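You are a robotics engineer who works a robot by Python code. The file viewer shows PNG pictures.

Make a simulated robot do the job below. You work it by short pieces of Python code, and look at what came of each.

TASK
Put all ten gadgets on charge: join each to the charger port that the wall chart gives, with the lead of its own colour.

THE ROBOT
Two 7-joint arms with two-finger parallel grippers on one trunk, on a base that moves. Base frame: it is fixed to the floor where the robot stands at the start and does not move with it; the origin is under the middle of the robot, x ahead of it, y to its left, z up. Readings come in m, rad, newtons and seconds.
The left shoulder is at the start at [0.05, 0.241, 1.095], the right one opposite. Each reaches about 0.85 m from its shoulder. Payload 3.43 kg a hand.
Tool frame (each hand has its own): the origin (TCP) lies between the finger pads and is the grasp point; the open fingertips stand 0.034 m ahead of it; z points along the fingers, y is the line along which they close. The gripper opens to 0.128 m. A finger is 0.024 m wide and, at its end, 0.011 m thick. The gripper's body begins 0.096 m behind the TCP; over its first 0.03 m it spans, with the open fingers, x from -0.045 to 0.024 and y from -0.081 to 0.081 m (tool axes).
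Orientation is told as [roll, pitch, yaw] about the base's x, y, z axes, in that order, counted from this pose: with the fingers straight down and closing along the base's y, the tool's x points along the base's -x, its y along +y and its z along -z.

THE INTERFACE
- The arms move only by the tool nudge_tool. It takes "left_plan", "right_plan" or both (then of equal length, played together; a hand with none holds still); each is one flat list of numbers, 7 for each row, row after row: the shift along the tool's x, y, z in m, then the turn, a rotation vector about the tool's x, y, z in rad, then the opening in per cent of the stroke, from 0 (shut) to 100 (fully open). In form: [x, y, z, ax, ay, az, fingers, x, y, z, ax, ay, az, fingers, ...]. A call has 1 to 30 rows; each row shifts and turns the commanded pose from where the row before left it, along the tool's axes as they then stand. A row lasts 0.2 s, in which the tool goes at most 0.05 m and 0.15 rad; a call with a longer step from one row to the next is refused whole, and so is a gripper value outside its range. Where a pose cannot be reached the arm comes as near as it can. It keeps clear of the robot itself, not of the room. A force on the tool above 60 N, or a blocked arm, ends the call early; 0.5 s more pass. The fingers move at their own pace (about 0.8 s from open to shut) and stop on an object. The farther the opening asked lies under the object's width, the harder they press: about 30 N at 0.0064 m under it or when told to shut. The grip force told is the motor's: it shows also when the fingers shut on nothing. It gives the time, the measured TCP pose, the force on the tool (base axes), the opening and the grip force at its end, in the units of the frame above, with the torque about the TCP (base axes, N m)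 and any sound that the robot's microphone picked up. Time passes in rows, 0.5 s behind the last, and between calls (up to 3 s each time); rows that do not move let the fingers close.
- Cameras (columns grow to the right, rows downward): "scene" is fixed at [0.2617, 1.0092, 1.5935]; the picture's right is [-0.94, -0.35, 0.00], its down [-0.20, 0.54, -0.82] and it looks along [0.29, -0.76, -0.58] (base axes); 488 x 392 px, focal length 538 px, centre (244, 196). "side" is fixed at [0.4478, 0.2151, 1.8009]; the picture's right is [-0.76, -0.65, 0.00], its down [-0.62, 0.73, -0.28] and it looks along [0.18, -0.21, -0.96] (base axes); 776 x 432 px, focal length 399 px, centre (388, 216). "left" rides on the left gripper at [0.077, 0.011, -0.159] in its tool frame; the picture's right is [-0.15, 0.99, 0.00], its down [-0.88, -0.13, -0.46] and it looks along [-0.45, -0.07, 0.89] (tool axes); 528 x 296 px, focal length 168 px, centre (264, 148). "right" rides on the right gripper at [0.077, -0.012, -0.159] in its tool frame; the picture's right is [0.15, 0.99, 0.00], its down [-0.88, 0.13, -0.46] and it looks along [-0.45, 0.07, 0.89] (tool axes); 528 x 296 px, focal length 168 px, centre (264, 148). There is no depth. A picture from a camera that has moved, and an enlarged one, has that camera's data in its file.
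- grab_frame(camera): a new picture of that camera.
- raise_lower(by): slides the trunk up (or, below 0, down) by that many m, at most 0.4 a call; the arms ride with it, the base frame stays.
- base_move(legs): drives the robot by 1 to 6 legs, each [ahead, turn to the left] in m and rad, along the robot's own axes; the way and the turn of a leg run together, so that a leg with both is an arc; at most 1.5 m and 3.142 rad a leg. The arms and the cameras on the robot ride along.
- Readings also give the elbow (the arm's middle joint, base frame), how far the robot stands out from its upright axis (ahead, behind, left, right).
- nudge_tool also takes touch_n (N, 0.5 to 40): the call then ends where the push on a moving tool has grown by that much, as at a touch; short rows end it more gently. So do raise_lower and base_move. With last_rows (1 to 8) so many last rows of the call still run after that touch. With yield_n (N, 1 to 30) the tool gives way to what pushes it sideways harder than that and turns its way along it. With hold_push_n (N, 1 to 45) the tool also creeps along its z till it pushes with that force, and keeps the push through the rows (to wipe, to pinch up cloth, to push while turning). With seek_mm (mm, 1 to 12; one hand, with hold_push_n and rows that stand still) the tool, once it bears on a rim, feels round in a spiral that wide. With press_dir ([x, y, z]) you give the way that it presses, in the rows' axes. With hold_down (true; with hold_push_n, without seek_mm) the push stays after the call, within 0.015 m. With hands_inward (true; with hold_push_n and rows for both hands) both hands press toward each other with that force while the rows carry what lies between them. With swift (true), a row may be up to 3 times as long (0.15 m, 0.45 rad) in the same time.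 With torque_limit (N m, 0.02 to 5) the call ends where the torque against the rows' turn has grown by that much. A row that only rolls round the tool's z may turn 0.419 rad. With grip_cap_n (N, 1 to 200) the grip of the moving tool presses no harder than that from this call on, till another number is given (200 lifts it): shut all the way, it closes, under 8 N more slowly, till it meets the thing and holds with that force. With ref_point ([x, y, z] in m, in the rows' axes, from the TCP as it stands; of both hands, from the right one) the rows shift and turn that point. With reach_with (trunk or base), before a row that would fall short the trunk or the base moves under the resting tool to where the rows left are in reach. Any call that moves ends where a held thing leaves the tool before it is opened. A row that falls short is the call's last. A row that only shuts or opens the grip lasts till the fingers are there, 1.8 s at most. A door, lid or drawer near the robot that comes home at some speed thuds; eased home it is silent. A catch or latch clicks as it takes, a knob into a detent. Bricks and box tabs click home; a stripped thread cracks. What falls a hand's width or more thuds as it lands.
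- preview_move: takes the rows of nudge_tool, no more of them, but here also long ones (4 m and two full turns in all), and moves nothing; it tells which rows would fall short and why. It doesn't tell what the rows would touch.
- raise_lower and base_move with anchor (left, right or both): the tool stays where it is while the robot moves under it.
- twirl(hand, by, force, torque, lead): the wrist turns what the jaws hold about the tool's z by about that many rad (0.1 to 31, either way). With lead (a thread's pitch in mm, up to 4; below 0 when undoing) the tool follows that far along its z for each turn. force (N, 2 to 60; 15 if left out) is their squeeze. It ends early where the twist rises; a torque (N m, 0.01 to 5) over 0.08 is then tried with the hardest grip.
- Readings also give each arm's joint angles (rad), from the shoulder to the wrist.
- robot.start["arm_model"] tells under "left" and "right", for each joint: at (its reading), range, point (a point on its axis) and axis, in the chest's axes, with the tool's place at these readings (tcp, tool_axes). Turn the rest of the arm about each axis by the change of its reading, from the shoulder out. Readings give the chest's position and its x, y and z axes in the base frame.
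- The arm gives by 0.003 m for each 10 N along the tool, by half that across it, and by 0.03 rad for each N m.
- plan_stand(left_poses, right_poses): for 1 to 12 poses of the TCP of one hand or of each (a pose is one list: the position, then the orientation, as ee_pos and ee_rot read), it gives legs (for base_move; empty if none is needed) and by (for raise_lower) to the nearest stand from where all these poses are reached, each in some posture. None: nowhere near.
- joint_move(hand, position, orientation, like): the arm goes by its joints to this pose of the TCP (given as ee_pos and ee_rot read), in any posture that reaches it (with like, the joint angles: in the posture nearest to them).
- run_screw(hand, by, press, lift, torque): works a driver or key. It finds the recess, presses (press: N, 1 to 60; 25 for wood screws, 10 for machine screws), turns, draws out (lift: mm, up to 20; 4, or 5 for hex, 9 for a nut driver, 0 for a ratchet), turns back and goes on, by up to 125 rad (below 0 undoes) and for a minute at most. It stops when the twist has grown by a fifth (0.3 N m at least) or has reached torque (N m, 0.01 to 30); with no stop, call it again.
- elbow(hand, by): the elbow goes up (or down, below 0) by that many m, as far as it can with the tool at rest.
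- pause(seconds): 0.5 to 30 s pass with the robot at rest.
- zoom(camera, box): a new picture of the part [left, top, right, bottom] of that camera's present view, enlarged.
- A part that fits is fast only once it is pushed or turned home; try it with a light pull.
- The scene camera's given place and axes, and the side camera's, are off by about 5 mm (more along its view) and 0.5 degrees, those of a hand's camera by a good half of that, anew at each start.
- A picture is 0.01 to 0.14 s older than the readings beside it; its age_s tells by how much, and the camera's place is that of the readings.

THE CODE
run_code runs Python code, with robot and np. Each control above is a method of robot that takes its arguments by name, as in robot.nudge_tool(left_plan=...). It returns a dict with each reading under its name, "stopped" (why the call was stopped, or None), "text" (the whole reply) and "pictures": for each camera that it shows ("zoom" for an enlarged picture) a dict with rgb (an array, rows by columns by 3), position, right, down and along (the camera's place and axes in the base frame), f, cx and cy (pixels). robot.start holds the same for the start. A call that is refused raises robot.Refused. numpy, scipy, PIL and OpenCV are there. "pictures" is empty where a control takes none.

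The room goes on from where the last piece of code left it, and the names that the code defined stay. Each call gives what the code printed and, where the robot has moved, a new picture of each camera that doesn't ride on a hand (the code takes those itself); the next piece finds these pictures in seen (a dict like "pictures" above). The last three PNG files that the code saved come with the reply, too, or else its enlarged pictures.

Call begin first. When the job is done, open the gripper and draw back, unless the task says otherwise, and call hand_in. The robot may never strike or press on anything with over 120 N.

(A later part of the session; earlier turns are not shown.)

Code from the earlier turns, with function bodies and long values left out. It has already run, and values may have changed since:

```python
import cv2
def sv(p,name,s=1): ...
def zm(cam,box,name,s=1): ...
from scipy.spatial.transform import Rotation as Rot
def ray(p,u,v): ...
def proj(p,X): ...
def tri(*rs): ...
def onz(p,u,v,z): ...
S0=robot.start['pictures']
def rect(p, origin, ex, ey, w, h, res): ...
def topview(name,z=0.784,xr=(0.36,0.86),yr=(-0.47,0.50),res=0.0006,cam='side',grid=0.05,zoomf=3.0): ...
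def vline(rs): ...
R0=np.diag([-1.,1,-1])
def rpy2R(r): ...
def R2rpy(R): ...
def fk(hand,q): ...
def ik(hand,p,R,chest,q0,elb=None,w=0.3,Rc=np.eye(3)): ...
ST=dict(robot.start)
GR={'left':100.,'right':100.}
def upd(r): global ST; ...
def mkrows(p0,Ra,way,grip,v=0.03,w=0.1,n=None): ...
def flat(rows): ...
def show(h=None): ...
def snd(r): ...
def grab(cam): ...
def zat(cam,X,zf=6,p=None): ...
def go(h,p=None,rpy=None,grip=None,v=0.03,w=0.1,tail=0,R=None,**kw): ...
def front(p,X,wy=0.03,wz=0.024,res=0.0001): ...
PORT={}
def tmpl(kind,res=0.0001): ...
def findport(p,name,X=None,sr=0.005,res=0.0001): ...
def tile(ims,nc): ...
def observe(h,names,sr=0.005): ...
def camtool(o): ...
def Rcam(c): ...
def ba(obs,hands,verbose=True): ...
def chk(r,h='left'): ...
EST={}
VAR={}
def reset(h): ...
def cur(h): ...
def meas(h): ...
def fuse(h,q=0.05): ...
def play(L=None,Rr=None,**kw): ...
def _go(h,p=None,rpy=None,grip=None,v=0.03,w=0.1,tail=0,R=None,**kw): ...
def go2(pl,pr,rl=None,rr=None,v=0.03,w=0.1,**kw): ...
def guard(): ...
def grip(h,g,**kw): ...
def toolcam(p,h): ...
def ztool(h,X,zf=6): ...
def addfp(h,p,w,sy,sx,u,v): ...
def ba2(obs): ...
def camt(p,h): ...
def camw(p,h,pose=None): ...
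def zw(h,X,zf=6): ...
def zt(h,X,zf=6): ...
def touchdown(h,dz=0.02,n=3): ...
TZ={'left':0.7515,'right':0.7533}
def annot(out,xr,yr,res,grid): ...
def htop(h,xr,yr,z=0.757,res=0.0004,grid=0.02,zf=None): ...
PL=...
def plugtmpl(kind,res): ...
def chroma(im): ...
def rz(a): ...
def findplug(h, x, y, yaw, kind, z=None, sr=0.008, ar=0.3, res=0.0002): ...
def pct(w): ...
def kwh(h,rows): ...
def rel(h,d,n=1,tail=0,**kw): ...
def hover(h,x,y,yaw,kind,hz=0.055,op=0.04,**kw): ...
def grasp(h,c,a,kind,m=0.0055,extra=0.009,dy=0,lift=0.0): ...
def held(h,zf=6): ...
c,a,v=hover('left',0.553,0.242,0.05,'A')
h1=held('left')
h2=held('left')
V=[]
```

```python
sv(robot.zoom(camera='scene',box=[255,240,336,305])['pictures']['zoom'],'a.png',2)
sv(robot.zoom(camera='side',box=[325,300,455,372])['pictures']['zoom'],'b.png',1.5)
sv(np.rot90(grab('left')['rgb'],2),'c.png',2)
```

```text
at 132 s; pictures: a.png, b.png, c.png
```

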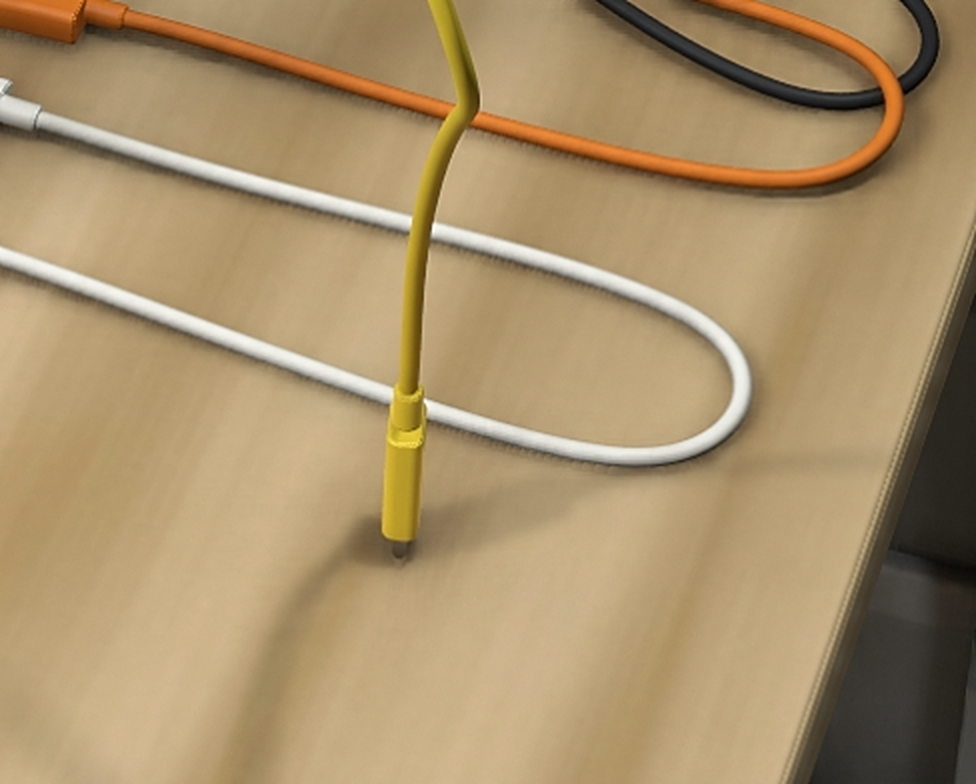

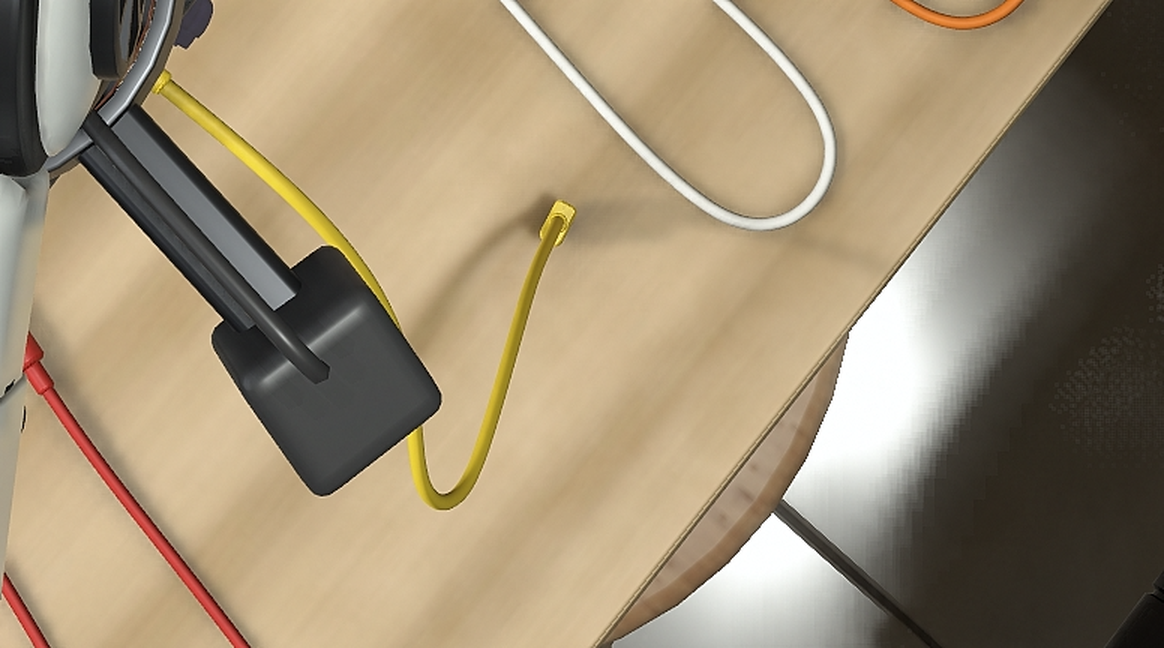

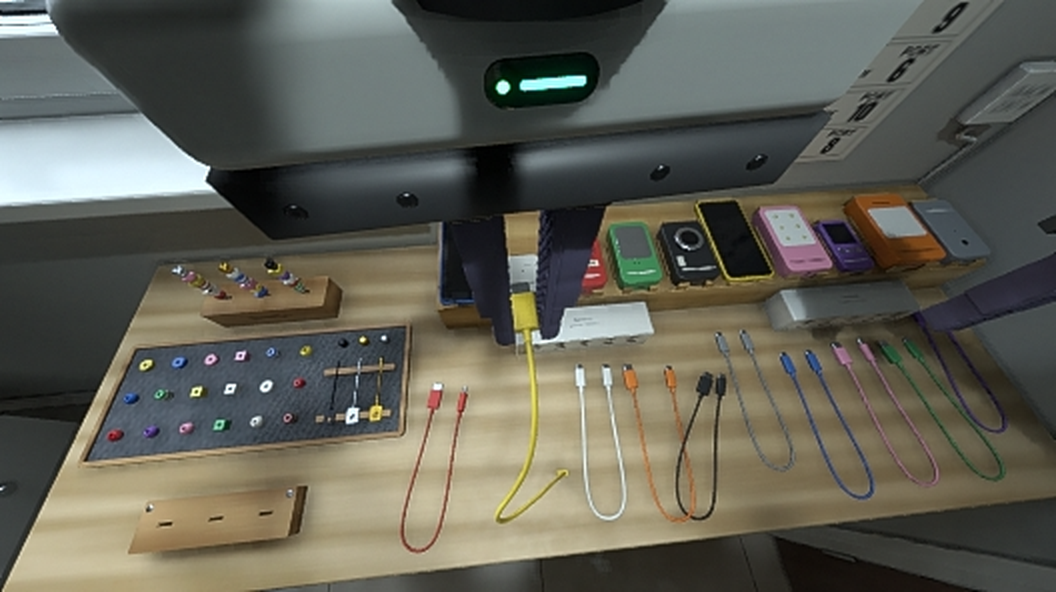

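```python
def wait(s): upd(robot.pause(seconds=s))
def release(h,w,up=0.05):
    grip(h,pct(w));rel(h,[0,0,0.012],2);rel(h,[0,0,up-0.012],2)
go('left',[0.55,0.245,1.085],[0,0,0.0],v=0.015)
go('left',[0.648,0.302,1.085],[0,0,0.0],v=0.012);wait(2);show('left')
V=[zat('scene',[0.52,0.26,0.85],2.2,S0['scene'])['rgb']]
go('left',[0.648,0.302,1.06],v=0.01);wait(0.5)
V.append(zat('scene',[0.52,0.26,0.85],2.2,S0['scene'])['rgb'])
go('left',[0.60,0.298,1.03],v=0.01);wait(0.5)
V.append(zat('scene',[0.52,0.26,0.85],2.2,S0['scene'])['rgb'])
go('left',[0.555,0.293,0.98],v=0.012);wait(0.5)
V.append(zat('scene',[0.52,0.26,0.85],2.2,S0['scene'])['rgb'])
sv(tile(V,2),'a.png',1.4)
```

```text
left p [0.6486 0.3025 1.0849] r [ 0.001  0.    -0.002] F [-0.2, 0.6, -0.7] T [-0.02, -0.03, 0.0] w 0.0146 gf 29.8 elb [0.3791 0.4276 1.2606] q [ 1.86  0.49 -1.65  0.98  1.75 -1.76  0.5 ]
at 146 s; pictures: scene, side, a.png
```

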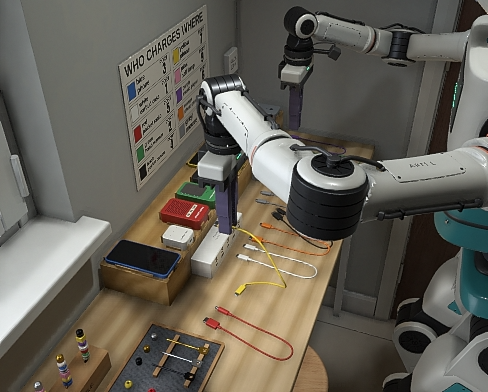

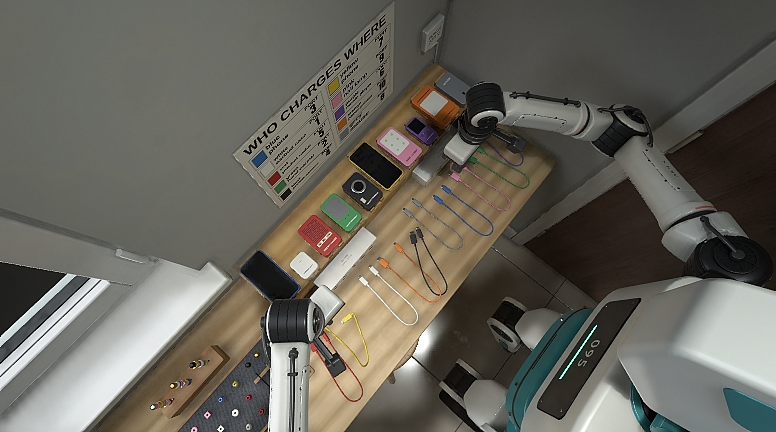

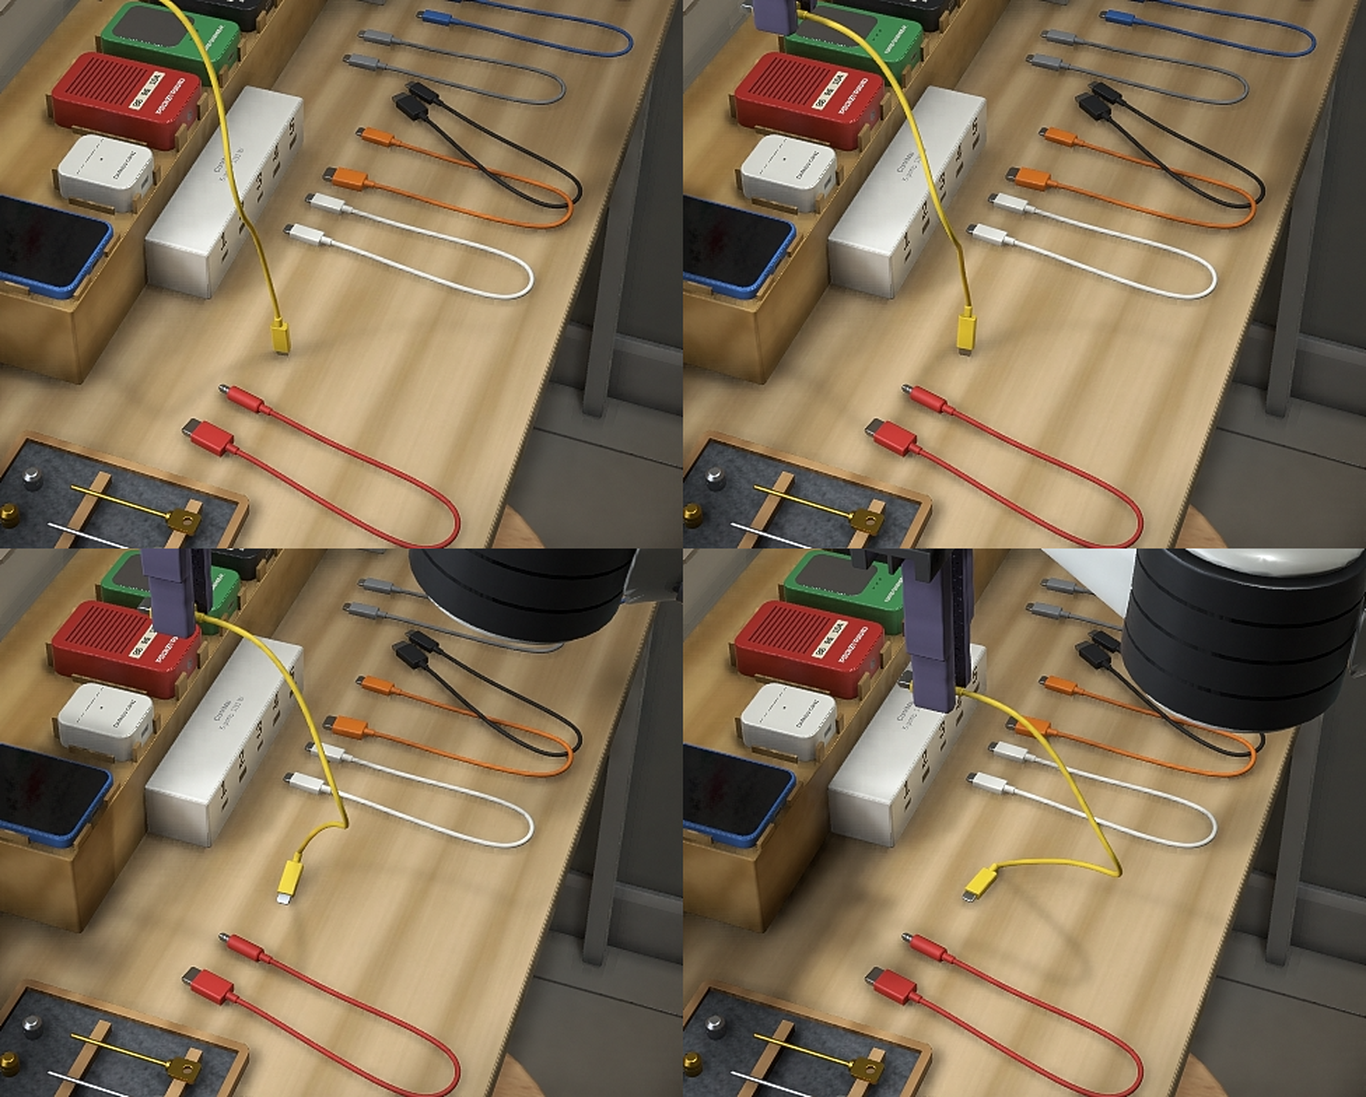

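```python
V=[]
for z in (0.92,0.86):
    go('left',[0.548,0.293,z],v=0.012);wait(0.5)
    V.append(zat('scene',[0.52,0.26,0.80],2.6,S0['scene'])['rgb'])
sv(tile(V,2),'a.png',1.4)
sv(htop('left',(0.42,0.62),(0.14,0.40),res=0.0003),'b.png')
```

```text
at 150 s; pictures: scene, side, a.png, b.png
```

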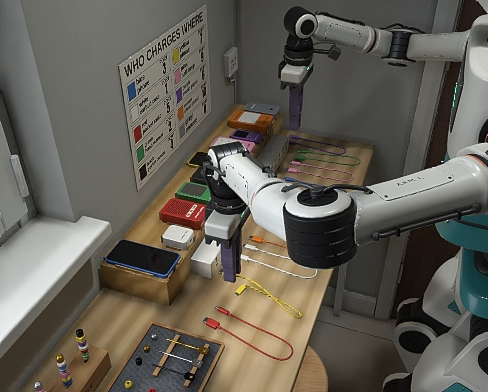

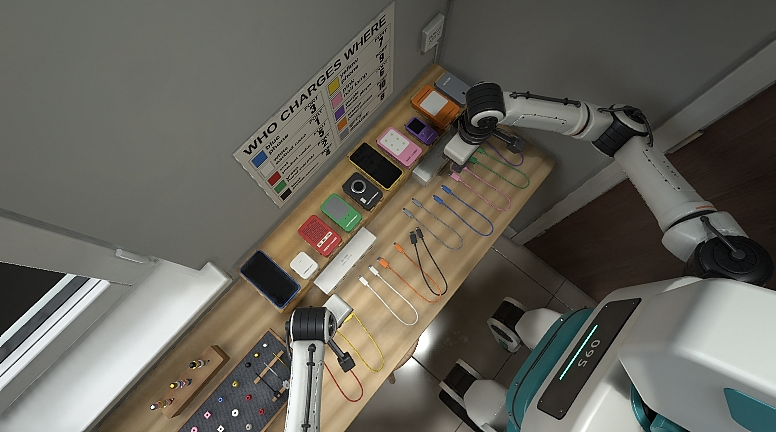

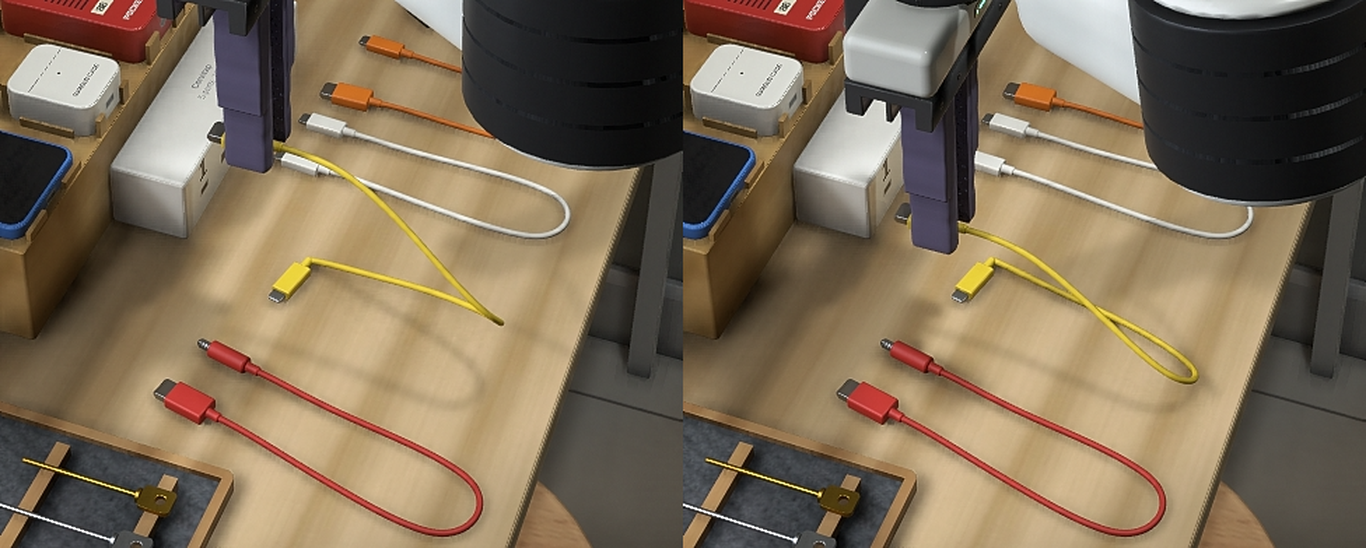

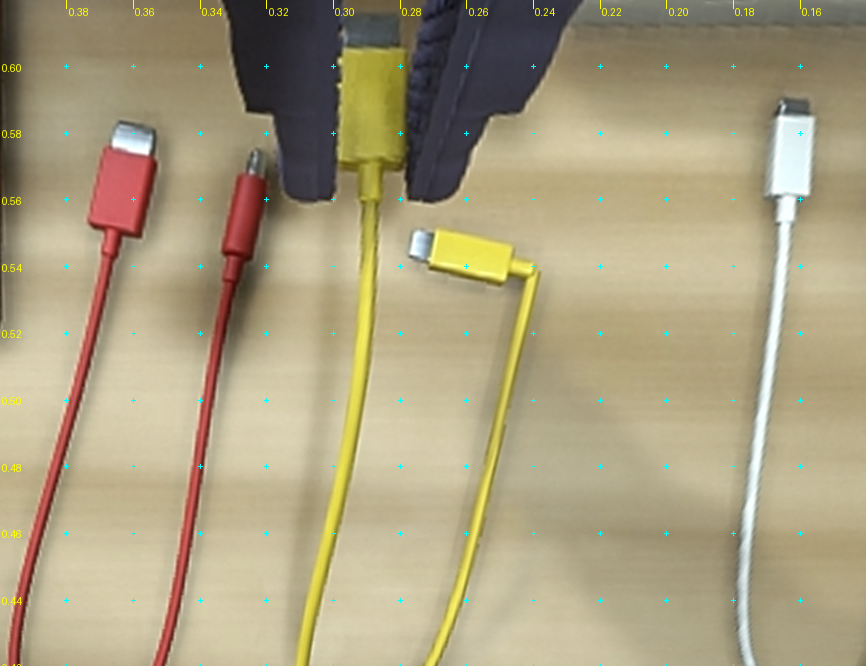

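```python
def putdown(h,x,y,yaw,kind,extra=0.007,up=0.05):
    zt_=TZ[h]+0.034
    go(h,[x,y,zt_+0.02],[0,0,yaw],v=0.015)
    go(h,[x,y,zt_+0.008],[0,0,yaw],v=0.012)
    r=rel(h,[0,0,-0.011],11,touch_n=2.5);print('putdown dz',round(ST[h+'_ee_pos'][2]-zt_,4),bool(r['stopped']))
    rel(h,[0,0,0.0007])
    release(h,PL[kind]['W']+extra,up)
go('left',[0.585,0.29,0.83],[0,0,0],v=0.012)
putdown('left',0.585,0.29,0,'A')
go('left',[0.56,0.20,0.87],[0,0,0],grip=60)
sv(htop('left',(0.42,0.64),(0.06,0.40),res=0.0003),'b.png')
```

```text
putdown dz -0.0025 True
at 161 s; pictures: scene, side, b.png
```

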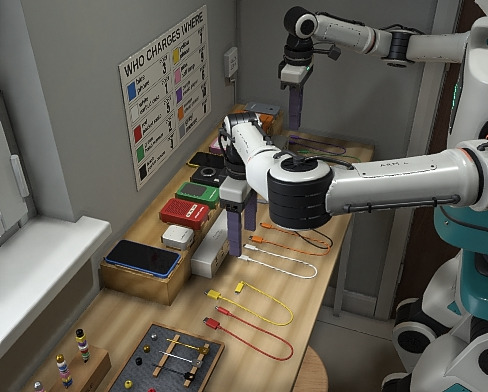

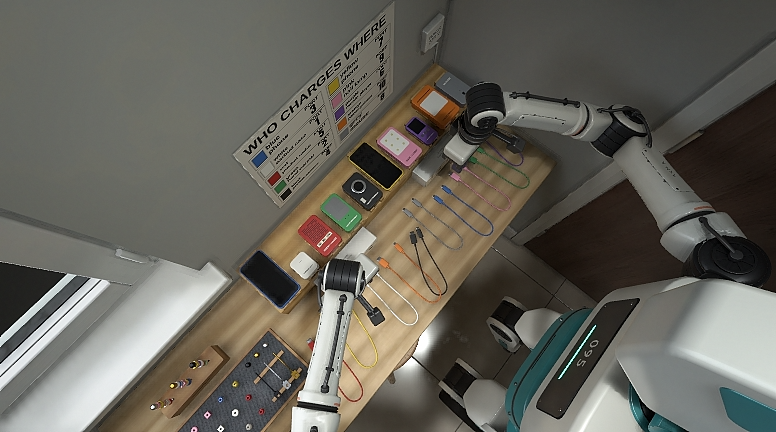

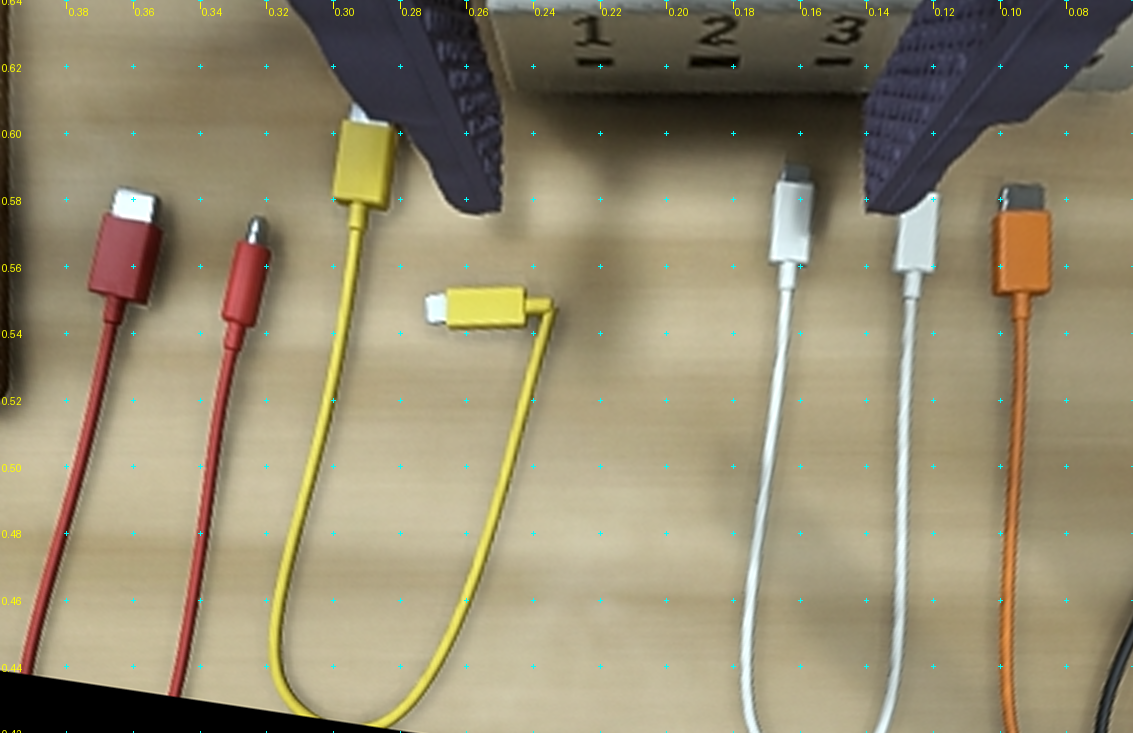

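```python
ZOFF={'left':0.0,'right':0.0}
def tipT(kind,m=0.0055): return np.array([-(0.012+m+0.0005+PL[kind]['sl']),0,0.034+0.0002-PL[kind]['H']/2])
def prepos(h,name,kind,gap=0.007,m=0.0055): return PORT[name]-[gap,0,0]-R0@tipT(kind,m)+[0,0,ZOFF[h]]
def lookport(h,name,kind):
    # face-plane picture with the expected tip drawn in
    p=zw(h,PORT[name]-[0.004,0,0],6);P,R=cur(h);tip=P+R@tipT(kind)
    Y,s,v=findport(p,name,sr=0.004)
    im=cv2.resize(p['rgb'],None,fx=2,fy=2,interpolation=cv2.INTER_CUBIC)
    g=PL[kind];th={'C':0.0026,'A':0.0045,'B':0.0055}[kind]
    for sy in(-1,1):
        u,w=proj(p,tip+[0,sy*g['sw']/2,th/2])*2;cv2.circle(im,(int(u),int(w)),3,(255,0,0),1)
    im=np.rot90(im,2)[96:496,278:778].copy()
    v2=np.zeros((400,v.shape[1],3),np.uint8);v2[:v.shape[0]]=v
    print('port seen',Y,'d',Y-PORT[name],'s %.2f'%s,'tip',tip)
    return Y,s,np.hstack([im,v2])
c,a,v=hover('left',0.573,0.162,-0.08,'C')
if grasp('left',c,a,'C'):
    rel('left',[0,0,0.02],2)
    go('left',prepos('left','P1','C',0.015),[0,0,0],v=0.012)
    go('left',prepos('left','P1','C'),[0,0,0],v=0.005,tail=2);show('left')
    Y,s,im=lookport('left','P1','C');sv(im,'a.png',1.5);sv(held('left'),'b.png')
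    sv(zat('scene',PORT['P1']-[0.02,0,0],6,S0['scene']),'c.png',2)
```

```text
plug [0.586  0.1614] -0.08 1.12
grasp: touch dz -0.0014 width 0.0111 force 29.8 [-0.2, -0.1, 0.4]
left p [0.584  0.2207 0.8005] r [-0.003 -0.002 -0.001] F [1.1, 0.1, -0.7] T [0.0, 0.03, 0.0] w 0.0111 gf 30.4 elb [0.3865 0.4274 1.1291] q [ 1.4   0.51 -1.76  1.36  1.47 -1.26  0.88]
port seen [0.6154 0.2202 0.7682] d [ 0.     -0.0008 -0.0017] s 0.52 tip [0.6085 0.2209 0.7698]
at 171 s; pictures: scene, side, a.png, b.png, c.png
```

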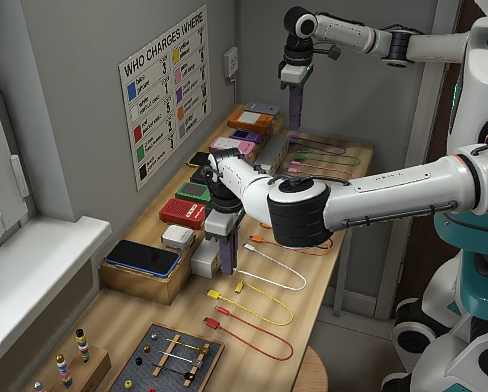

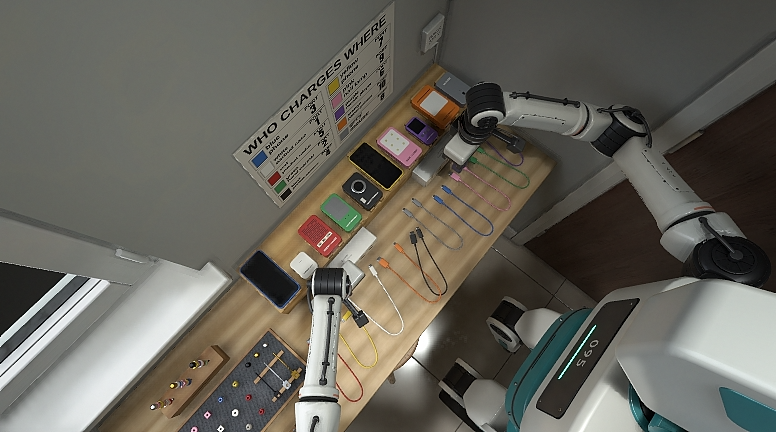

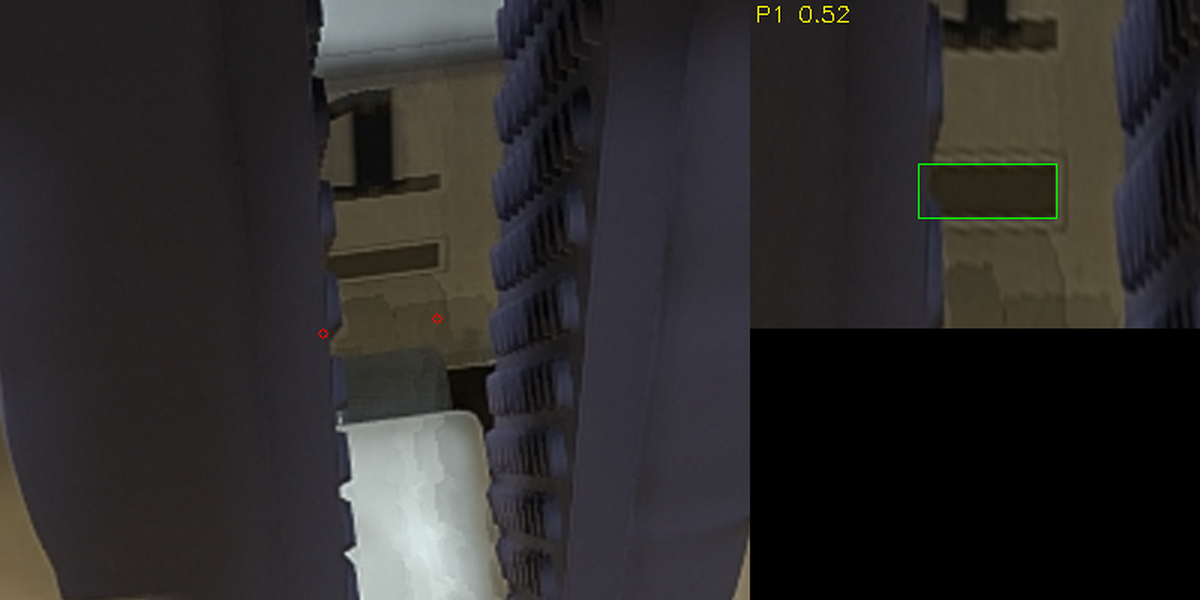

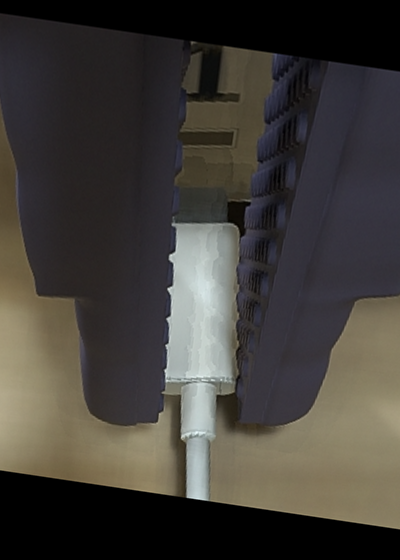

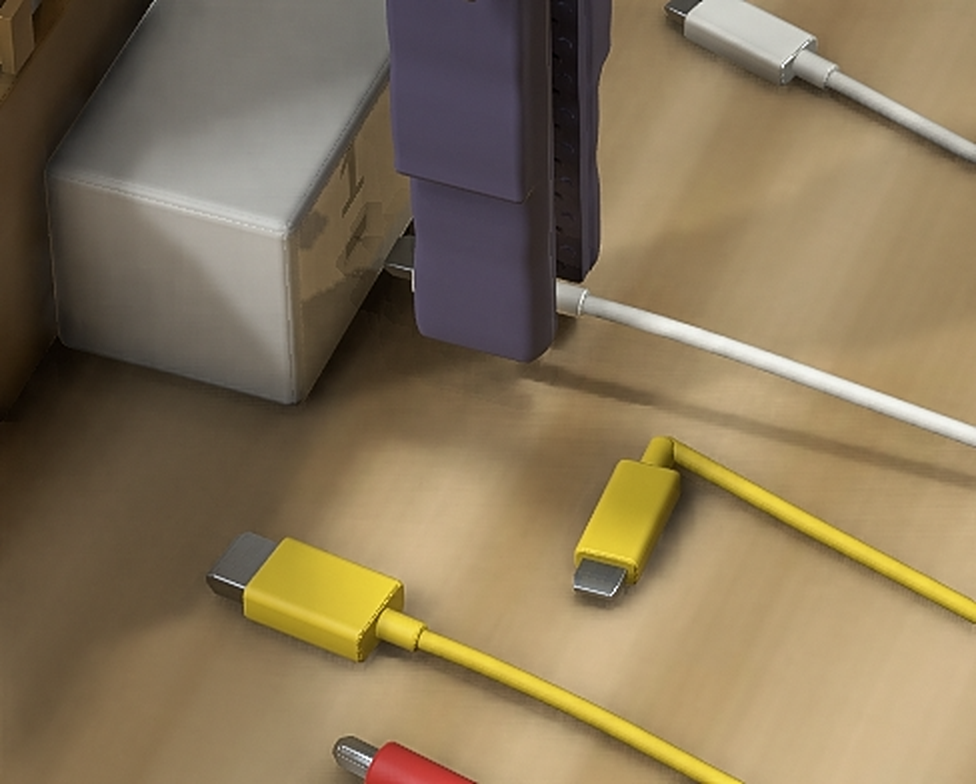

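```python
rel('left',[0.002,-0.0006,-0.0007],1,tail=1)
p_before=cur('left')[0]
r=rel('left',[0.016,0,0],20,touch_n=3);snd(r);show('left');print(np.array(ST['left_ee_pos'])-p_before)
sv(held('left'),'b.png',1.5)
sv(zat('scene',PORT['P1']-[0.02,0,0],6,S0['scene']),'c.png',2)
```

```text
> left joints allow a turn about the tool's z of: [3.84, -2.094]
  > stops so far: 1
  > stopped in row 11 (left hand): the force on the tool changed by as much as was asked; the commanded pose now lies on the row's line, as far along as the tool got
left p [0.5917 0.2212 0.8002] r [-0.001  0.002  0.   ] F [-1.3, 0.2, -0.1] T [-0.01, 0.04, -0.01] w 0.0111 gf 30.2 elb [0.3865 0.4206 1.1296] q [ 1.4   0.48 -1.78  1.3   1.5  -1.26  0.85]
[0.0059 0.0007 0.0002]
at 174 s; pictures: scene, side, b.png, c.png
```

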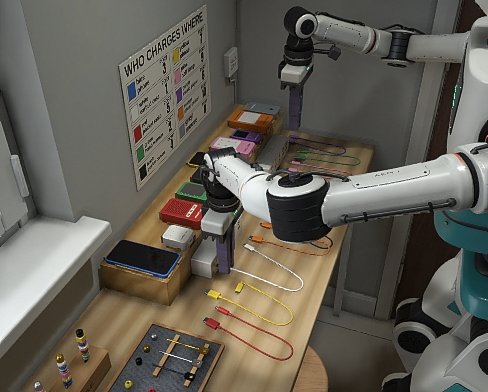

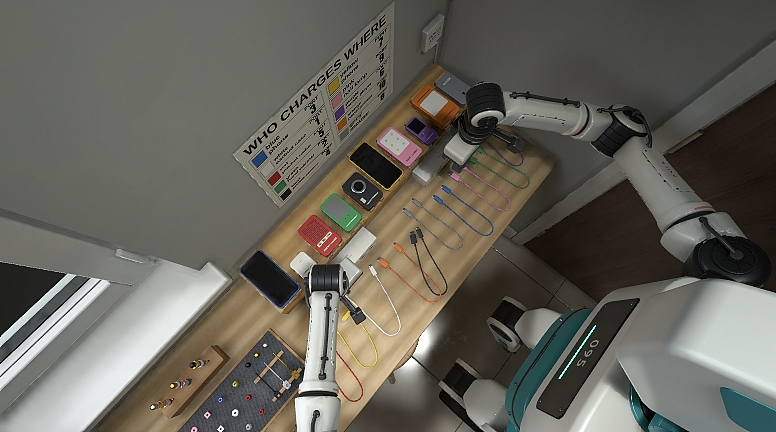

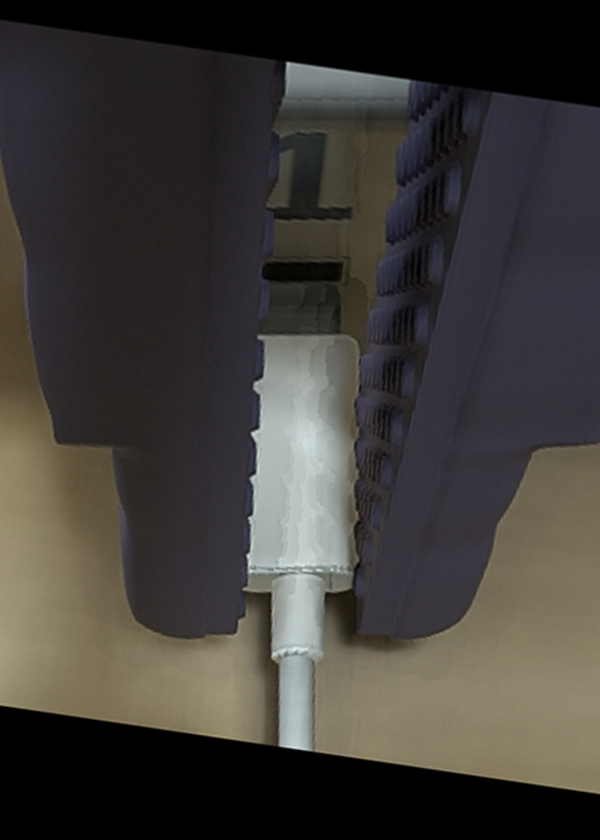

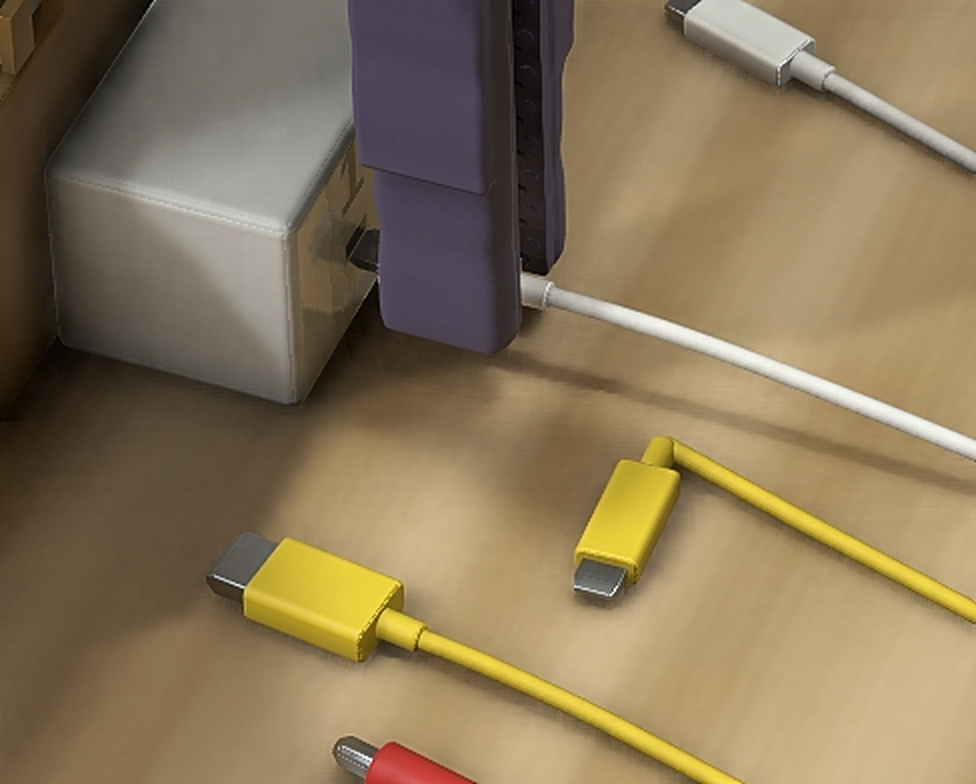

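```python
rel('left',[0,0,0.0008],1)
p_before=np.array(ST['left_ee_pos'])
r=play(L=[[0]*6+[0]]*3,hold_push_n=15,seek_mm=3,press_dir=[-1,0,0]);snd(r);show('left');print(np.array(ST['left_ee_pos'])-p_before,ST['clock'])
sv(held('left'),'b.png',1.5)
sv(zat('scene',PORT['P1']-[0.02,0,0],6,S0['scene']),'c.png',2)
```

```text
> left joints allow a turn about the tool's z of: [3.491, -2.269]
  > the left tool went since the first touch: [0.011, 0.0, 0.0035]
  > heard: snap
  > stops so far: 1
  > stopped in row 3 (left hand): it sank and bears again, or is held from two sides; the commanded pose is now the measured one
left p [0.6034 0.2209 0.8041] r [0.008 0.161 0.001] F [-3.5, -1.9, 1.7] T [-0.02, 0.12, 0.02] w 0.0111 gf 30.4 elb [0.4037 0.3798 1.1215] q [ 1.38  0.34 -1.73  0.99  1.63 -1.42  0.65]
[0.0124 0.0001 0.0017] 179.7
at 180 s; pictures: scene, side, b.png, c.png
```

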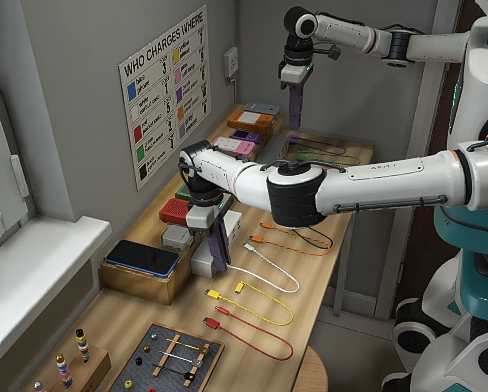

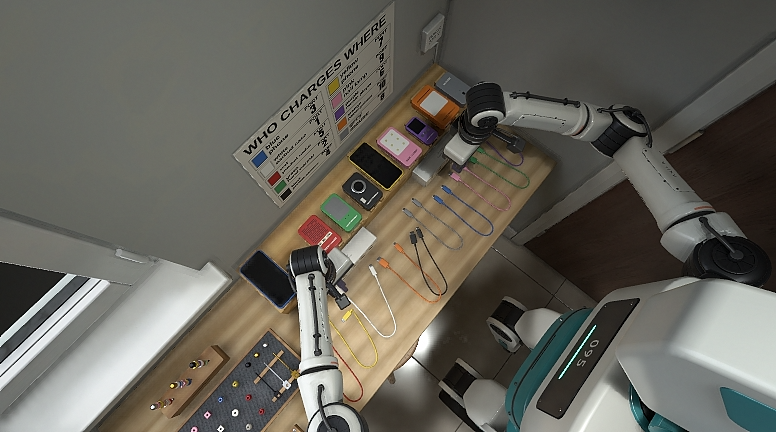

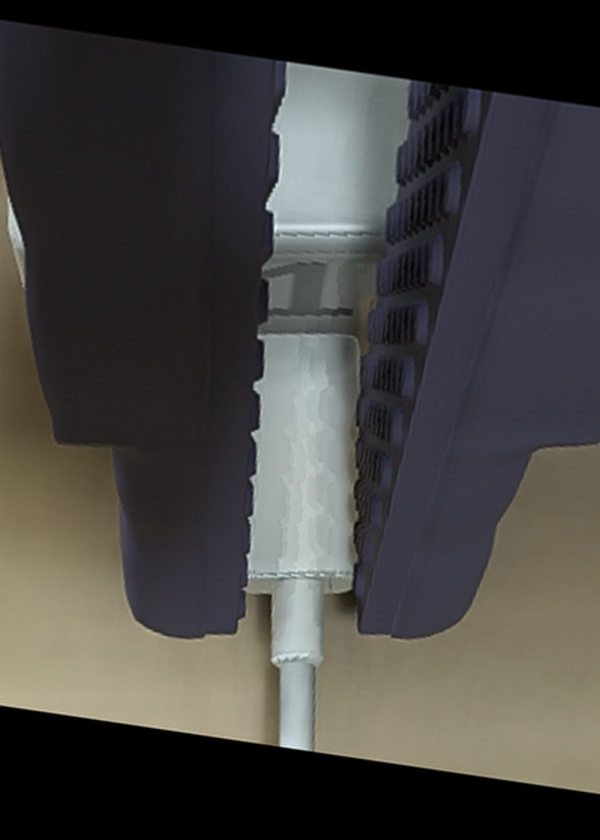

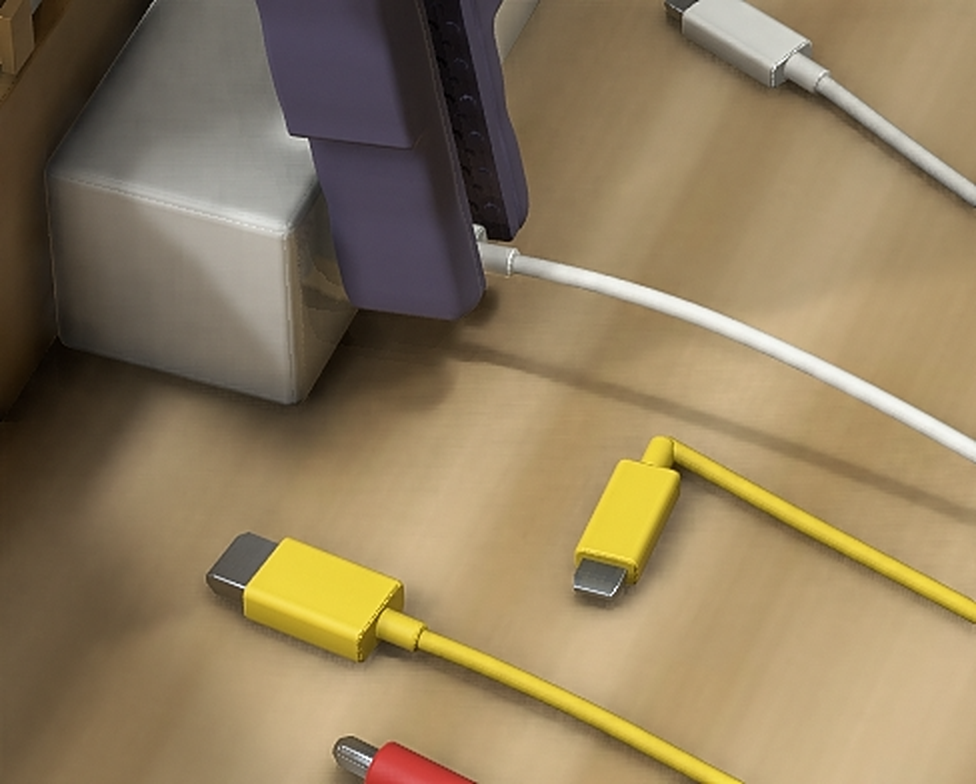

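```python
def turn_about(h,ptool,Rb,n=6):
    p,R=cur(h);piv=p+R@ptool;rv=Rot.from_matrix(R.T@Rb).as_rotvec();way=[]
    for i in range(1,n+1):
        Ri=R@Rot.from_rotvec(rv*i/n).as_matrix();way.append((piv-Ri@ptool,Ri))
    return play(**kwh(h,mkrows(p,R,way,GR[h],n=1)+[[0]*6+[GR[h]]]*2))
r=turn_about('left',np.array([-0.0165,0,0.031]),R0);snd(r);show('left')
r=rel('left',[0.004,0,0],8,touch_n=8);snd(r);show('left')
h1=held('left')
grip('left',pct(0.0115+0.008));show('left');h2=held('left')
rel('left',[0,0,0.012],2);rel('left',[-0.005,0,0.04],2)
sv(np.hstack([h1,h2]),'b.png',1.5)
sv(zat('scene',PORT['P1']-[0.02,0,0],6,S0['scene']),'c.png',2)
```

```text
> left joints allow a turn about the tool's z of: [3.84, -2.094]
  > stops so far: 1
left p [0.5978 0.2204 0.8014] r [0.    0.003 0.003] F [-1.4, 2.0, 0.5] T [0.05, 0.06, 0.04] w 0.0111 gf 30.3 elb [0.3889 0.4169 1.1265] q [ 1.39  0.47 -1.75  1.27  1.49 -1.28  0.83]
  > left joints allow a turn about the tool's z of: [3.84, -2.094]
  > stops so far: 1
  > stopped in row 8 (left hand): the force on the tool changed by as much as was asked; the commanded pose now lies on the row's line, as far along as the tool got
left p [0.5979 0.2205 0.8014] r [-0.003  0.005  0.   ] F [-4.0, 0.7, 1.9] T [-0.01, 0.06, 0.01] w 0.0111 gf 29.8 elb [0.3887 0.4163 1.1255] q [ 1.39  0.47 -1.75  1.26  1.5  -1.28  0.82]
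left p [0.6002 0.22   0.8006] r [ 0.    -0.004  0.   ] F [0.3, -0.1, -1.0] T [0.0, -0.04, 0.02] w 0.0196 gf 0.1 elb [0.3887 0.4163 1.1255] q [ 1.39  0.47 -1.75  1.27  1.48 -1.27  0.83]
at 186 s; pictures: scene, side, b.png, c.png
```

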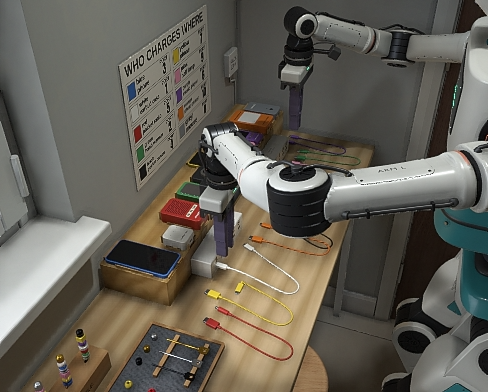

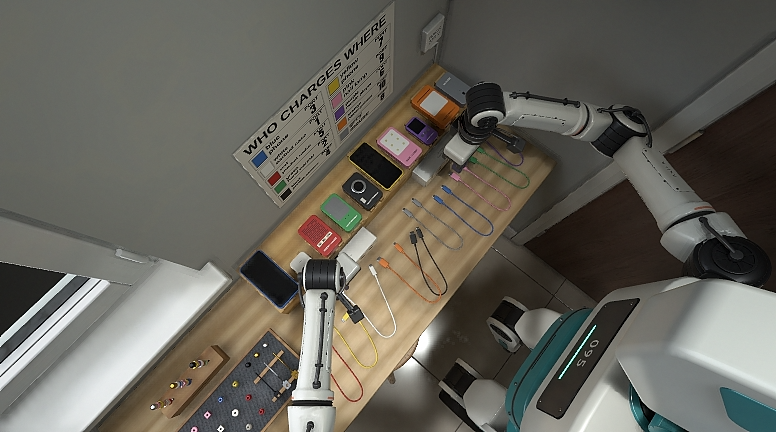

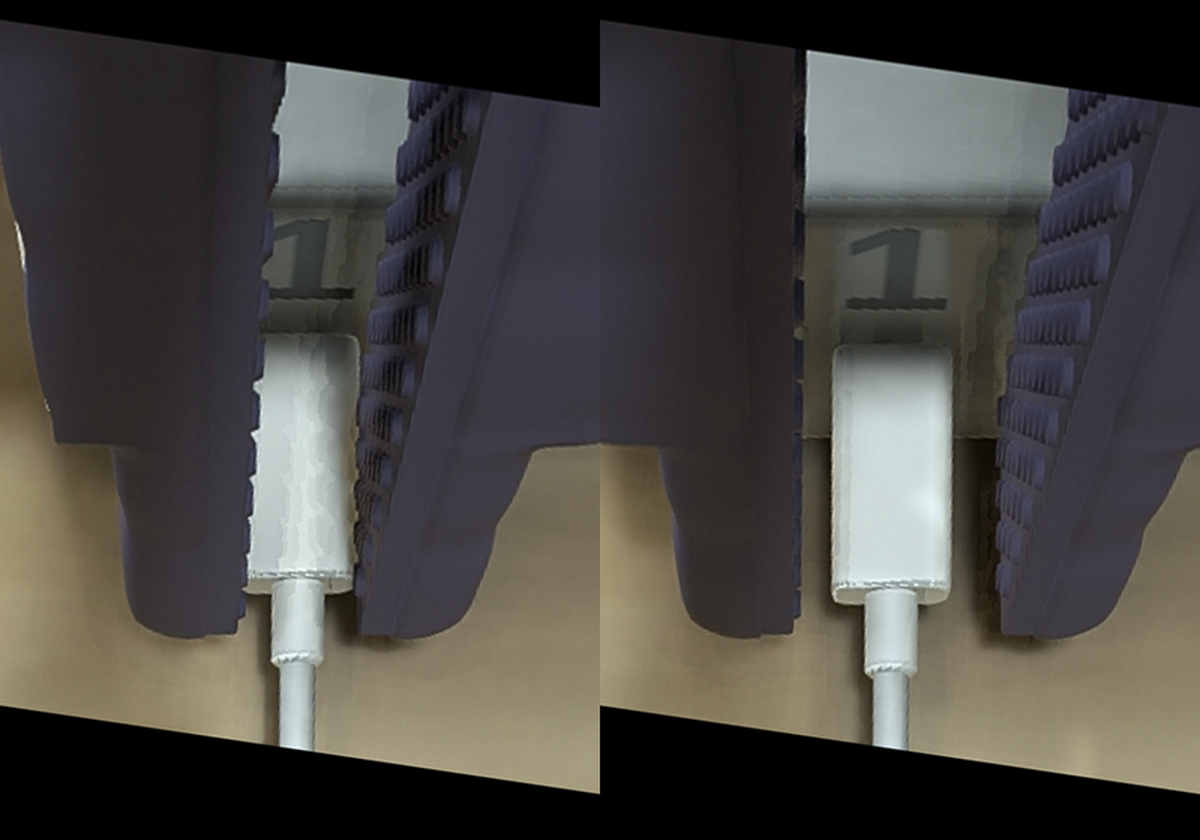

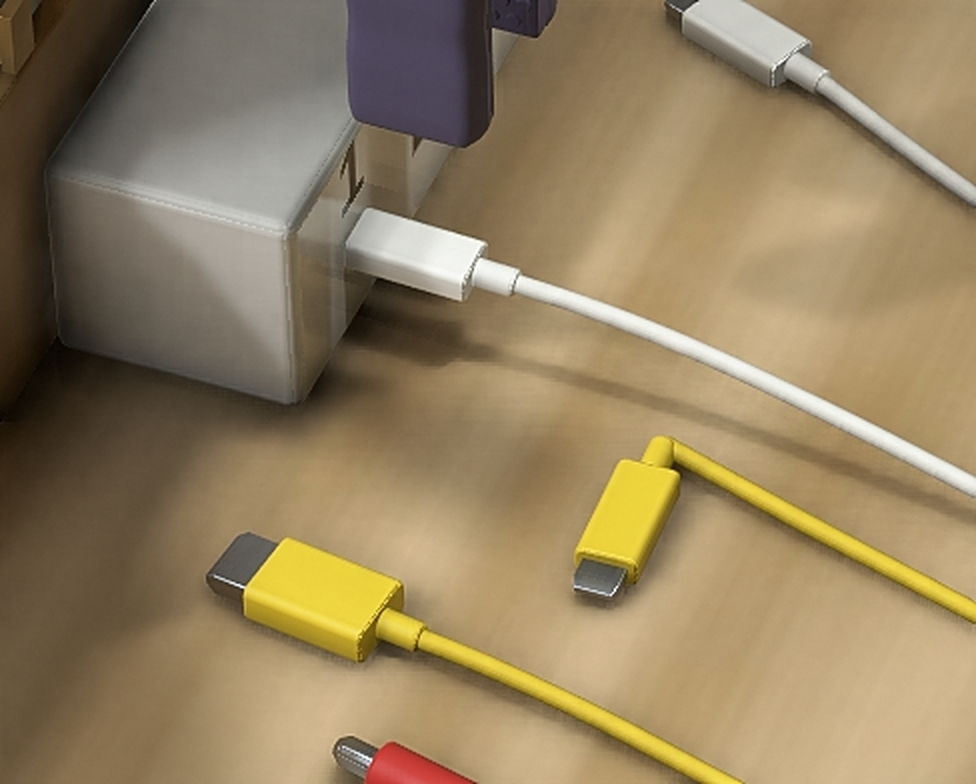

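```python
PL['C']['sl']=0.006;PL['A']['sl']=0.0085
def tipT(kind,m=0.0055): return np.array([-(0.012+m+PL[kind]['sl']),0,0.034+0.0003-PL[kind]['H']/2])
def scz(X,zf=6,cam='scene'): return zat(cam,np.array(X)+([0,0,0.018] if cam=='scene' else [0,0,0.01]),zf,S0[cam])['rgb']
go('left',[0.57,0.13,0.86],[0,0,0],grip=31)
sv(htop('left',(0.46,0.64),(0.04,0.26),res=0.0003),'a.png')
c,a,v=hover('left',0.575,0.13,-0.2,'C',sr=0.015,ar=0.5);sv(v,'b.png')
```

```text
plug [0.5833 0.1212] -0.39 1.1
at 188 s; pictures: scene, side, a.png, b.png
```

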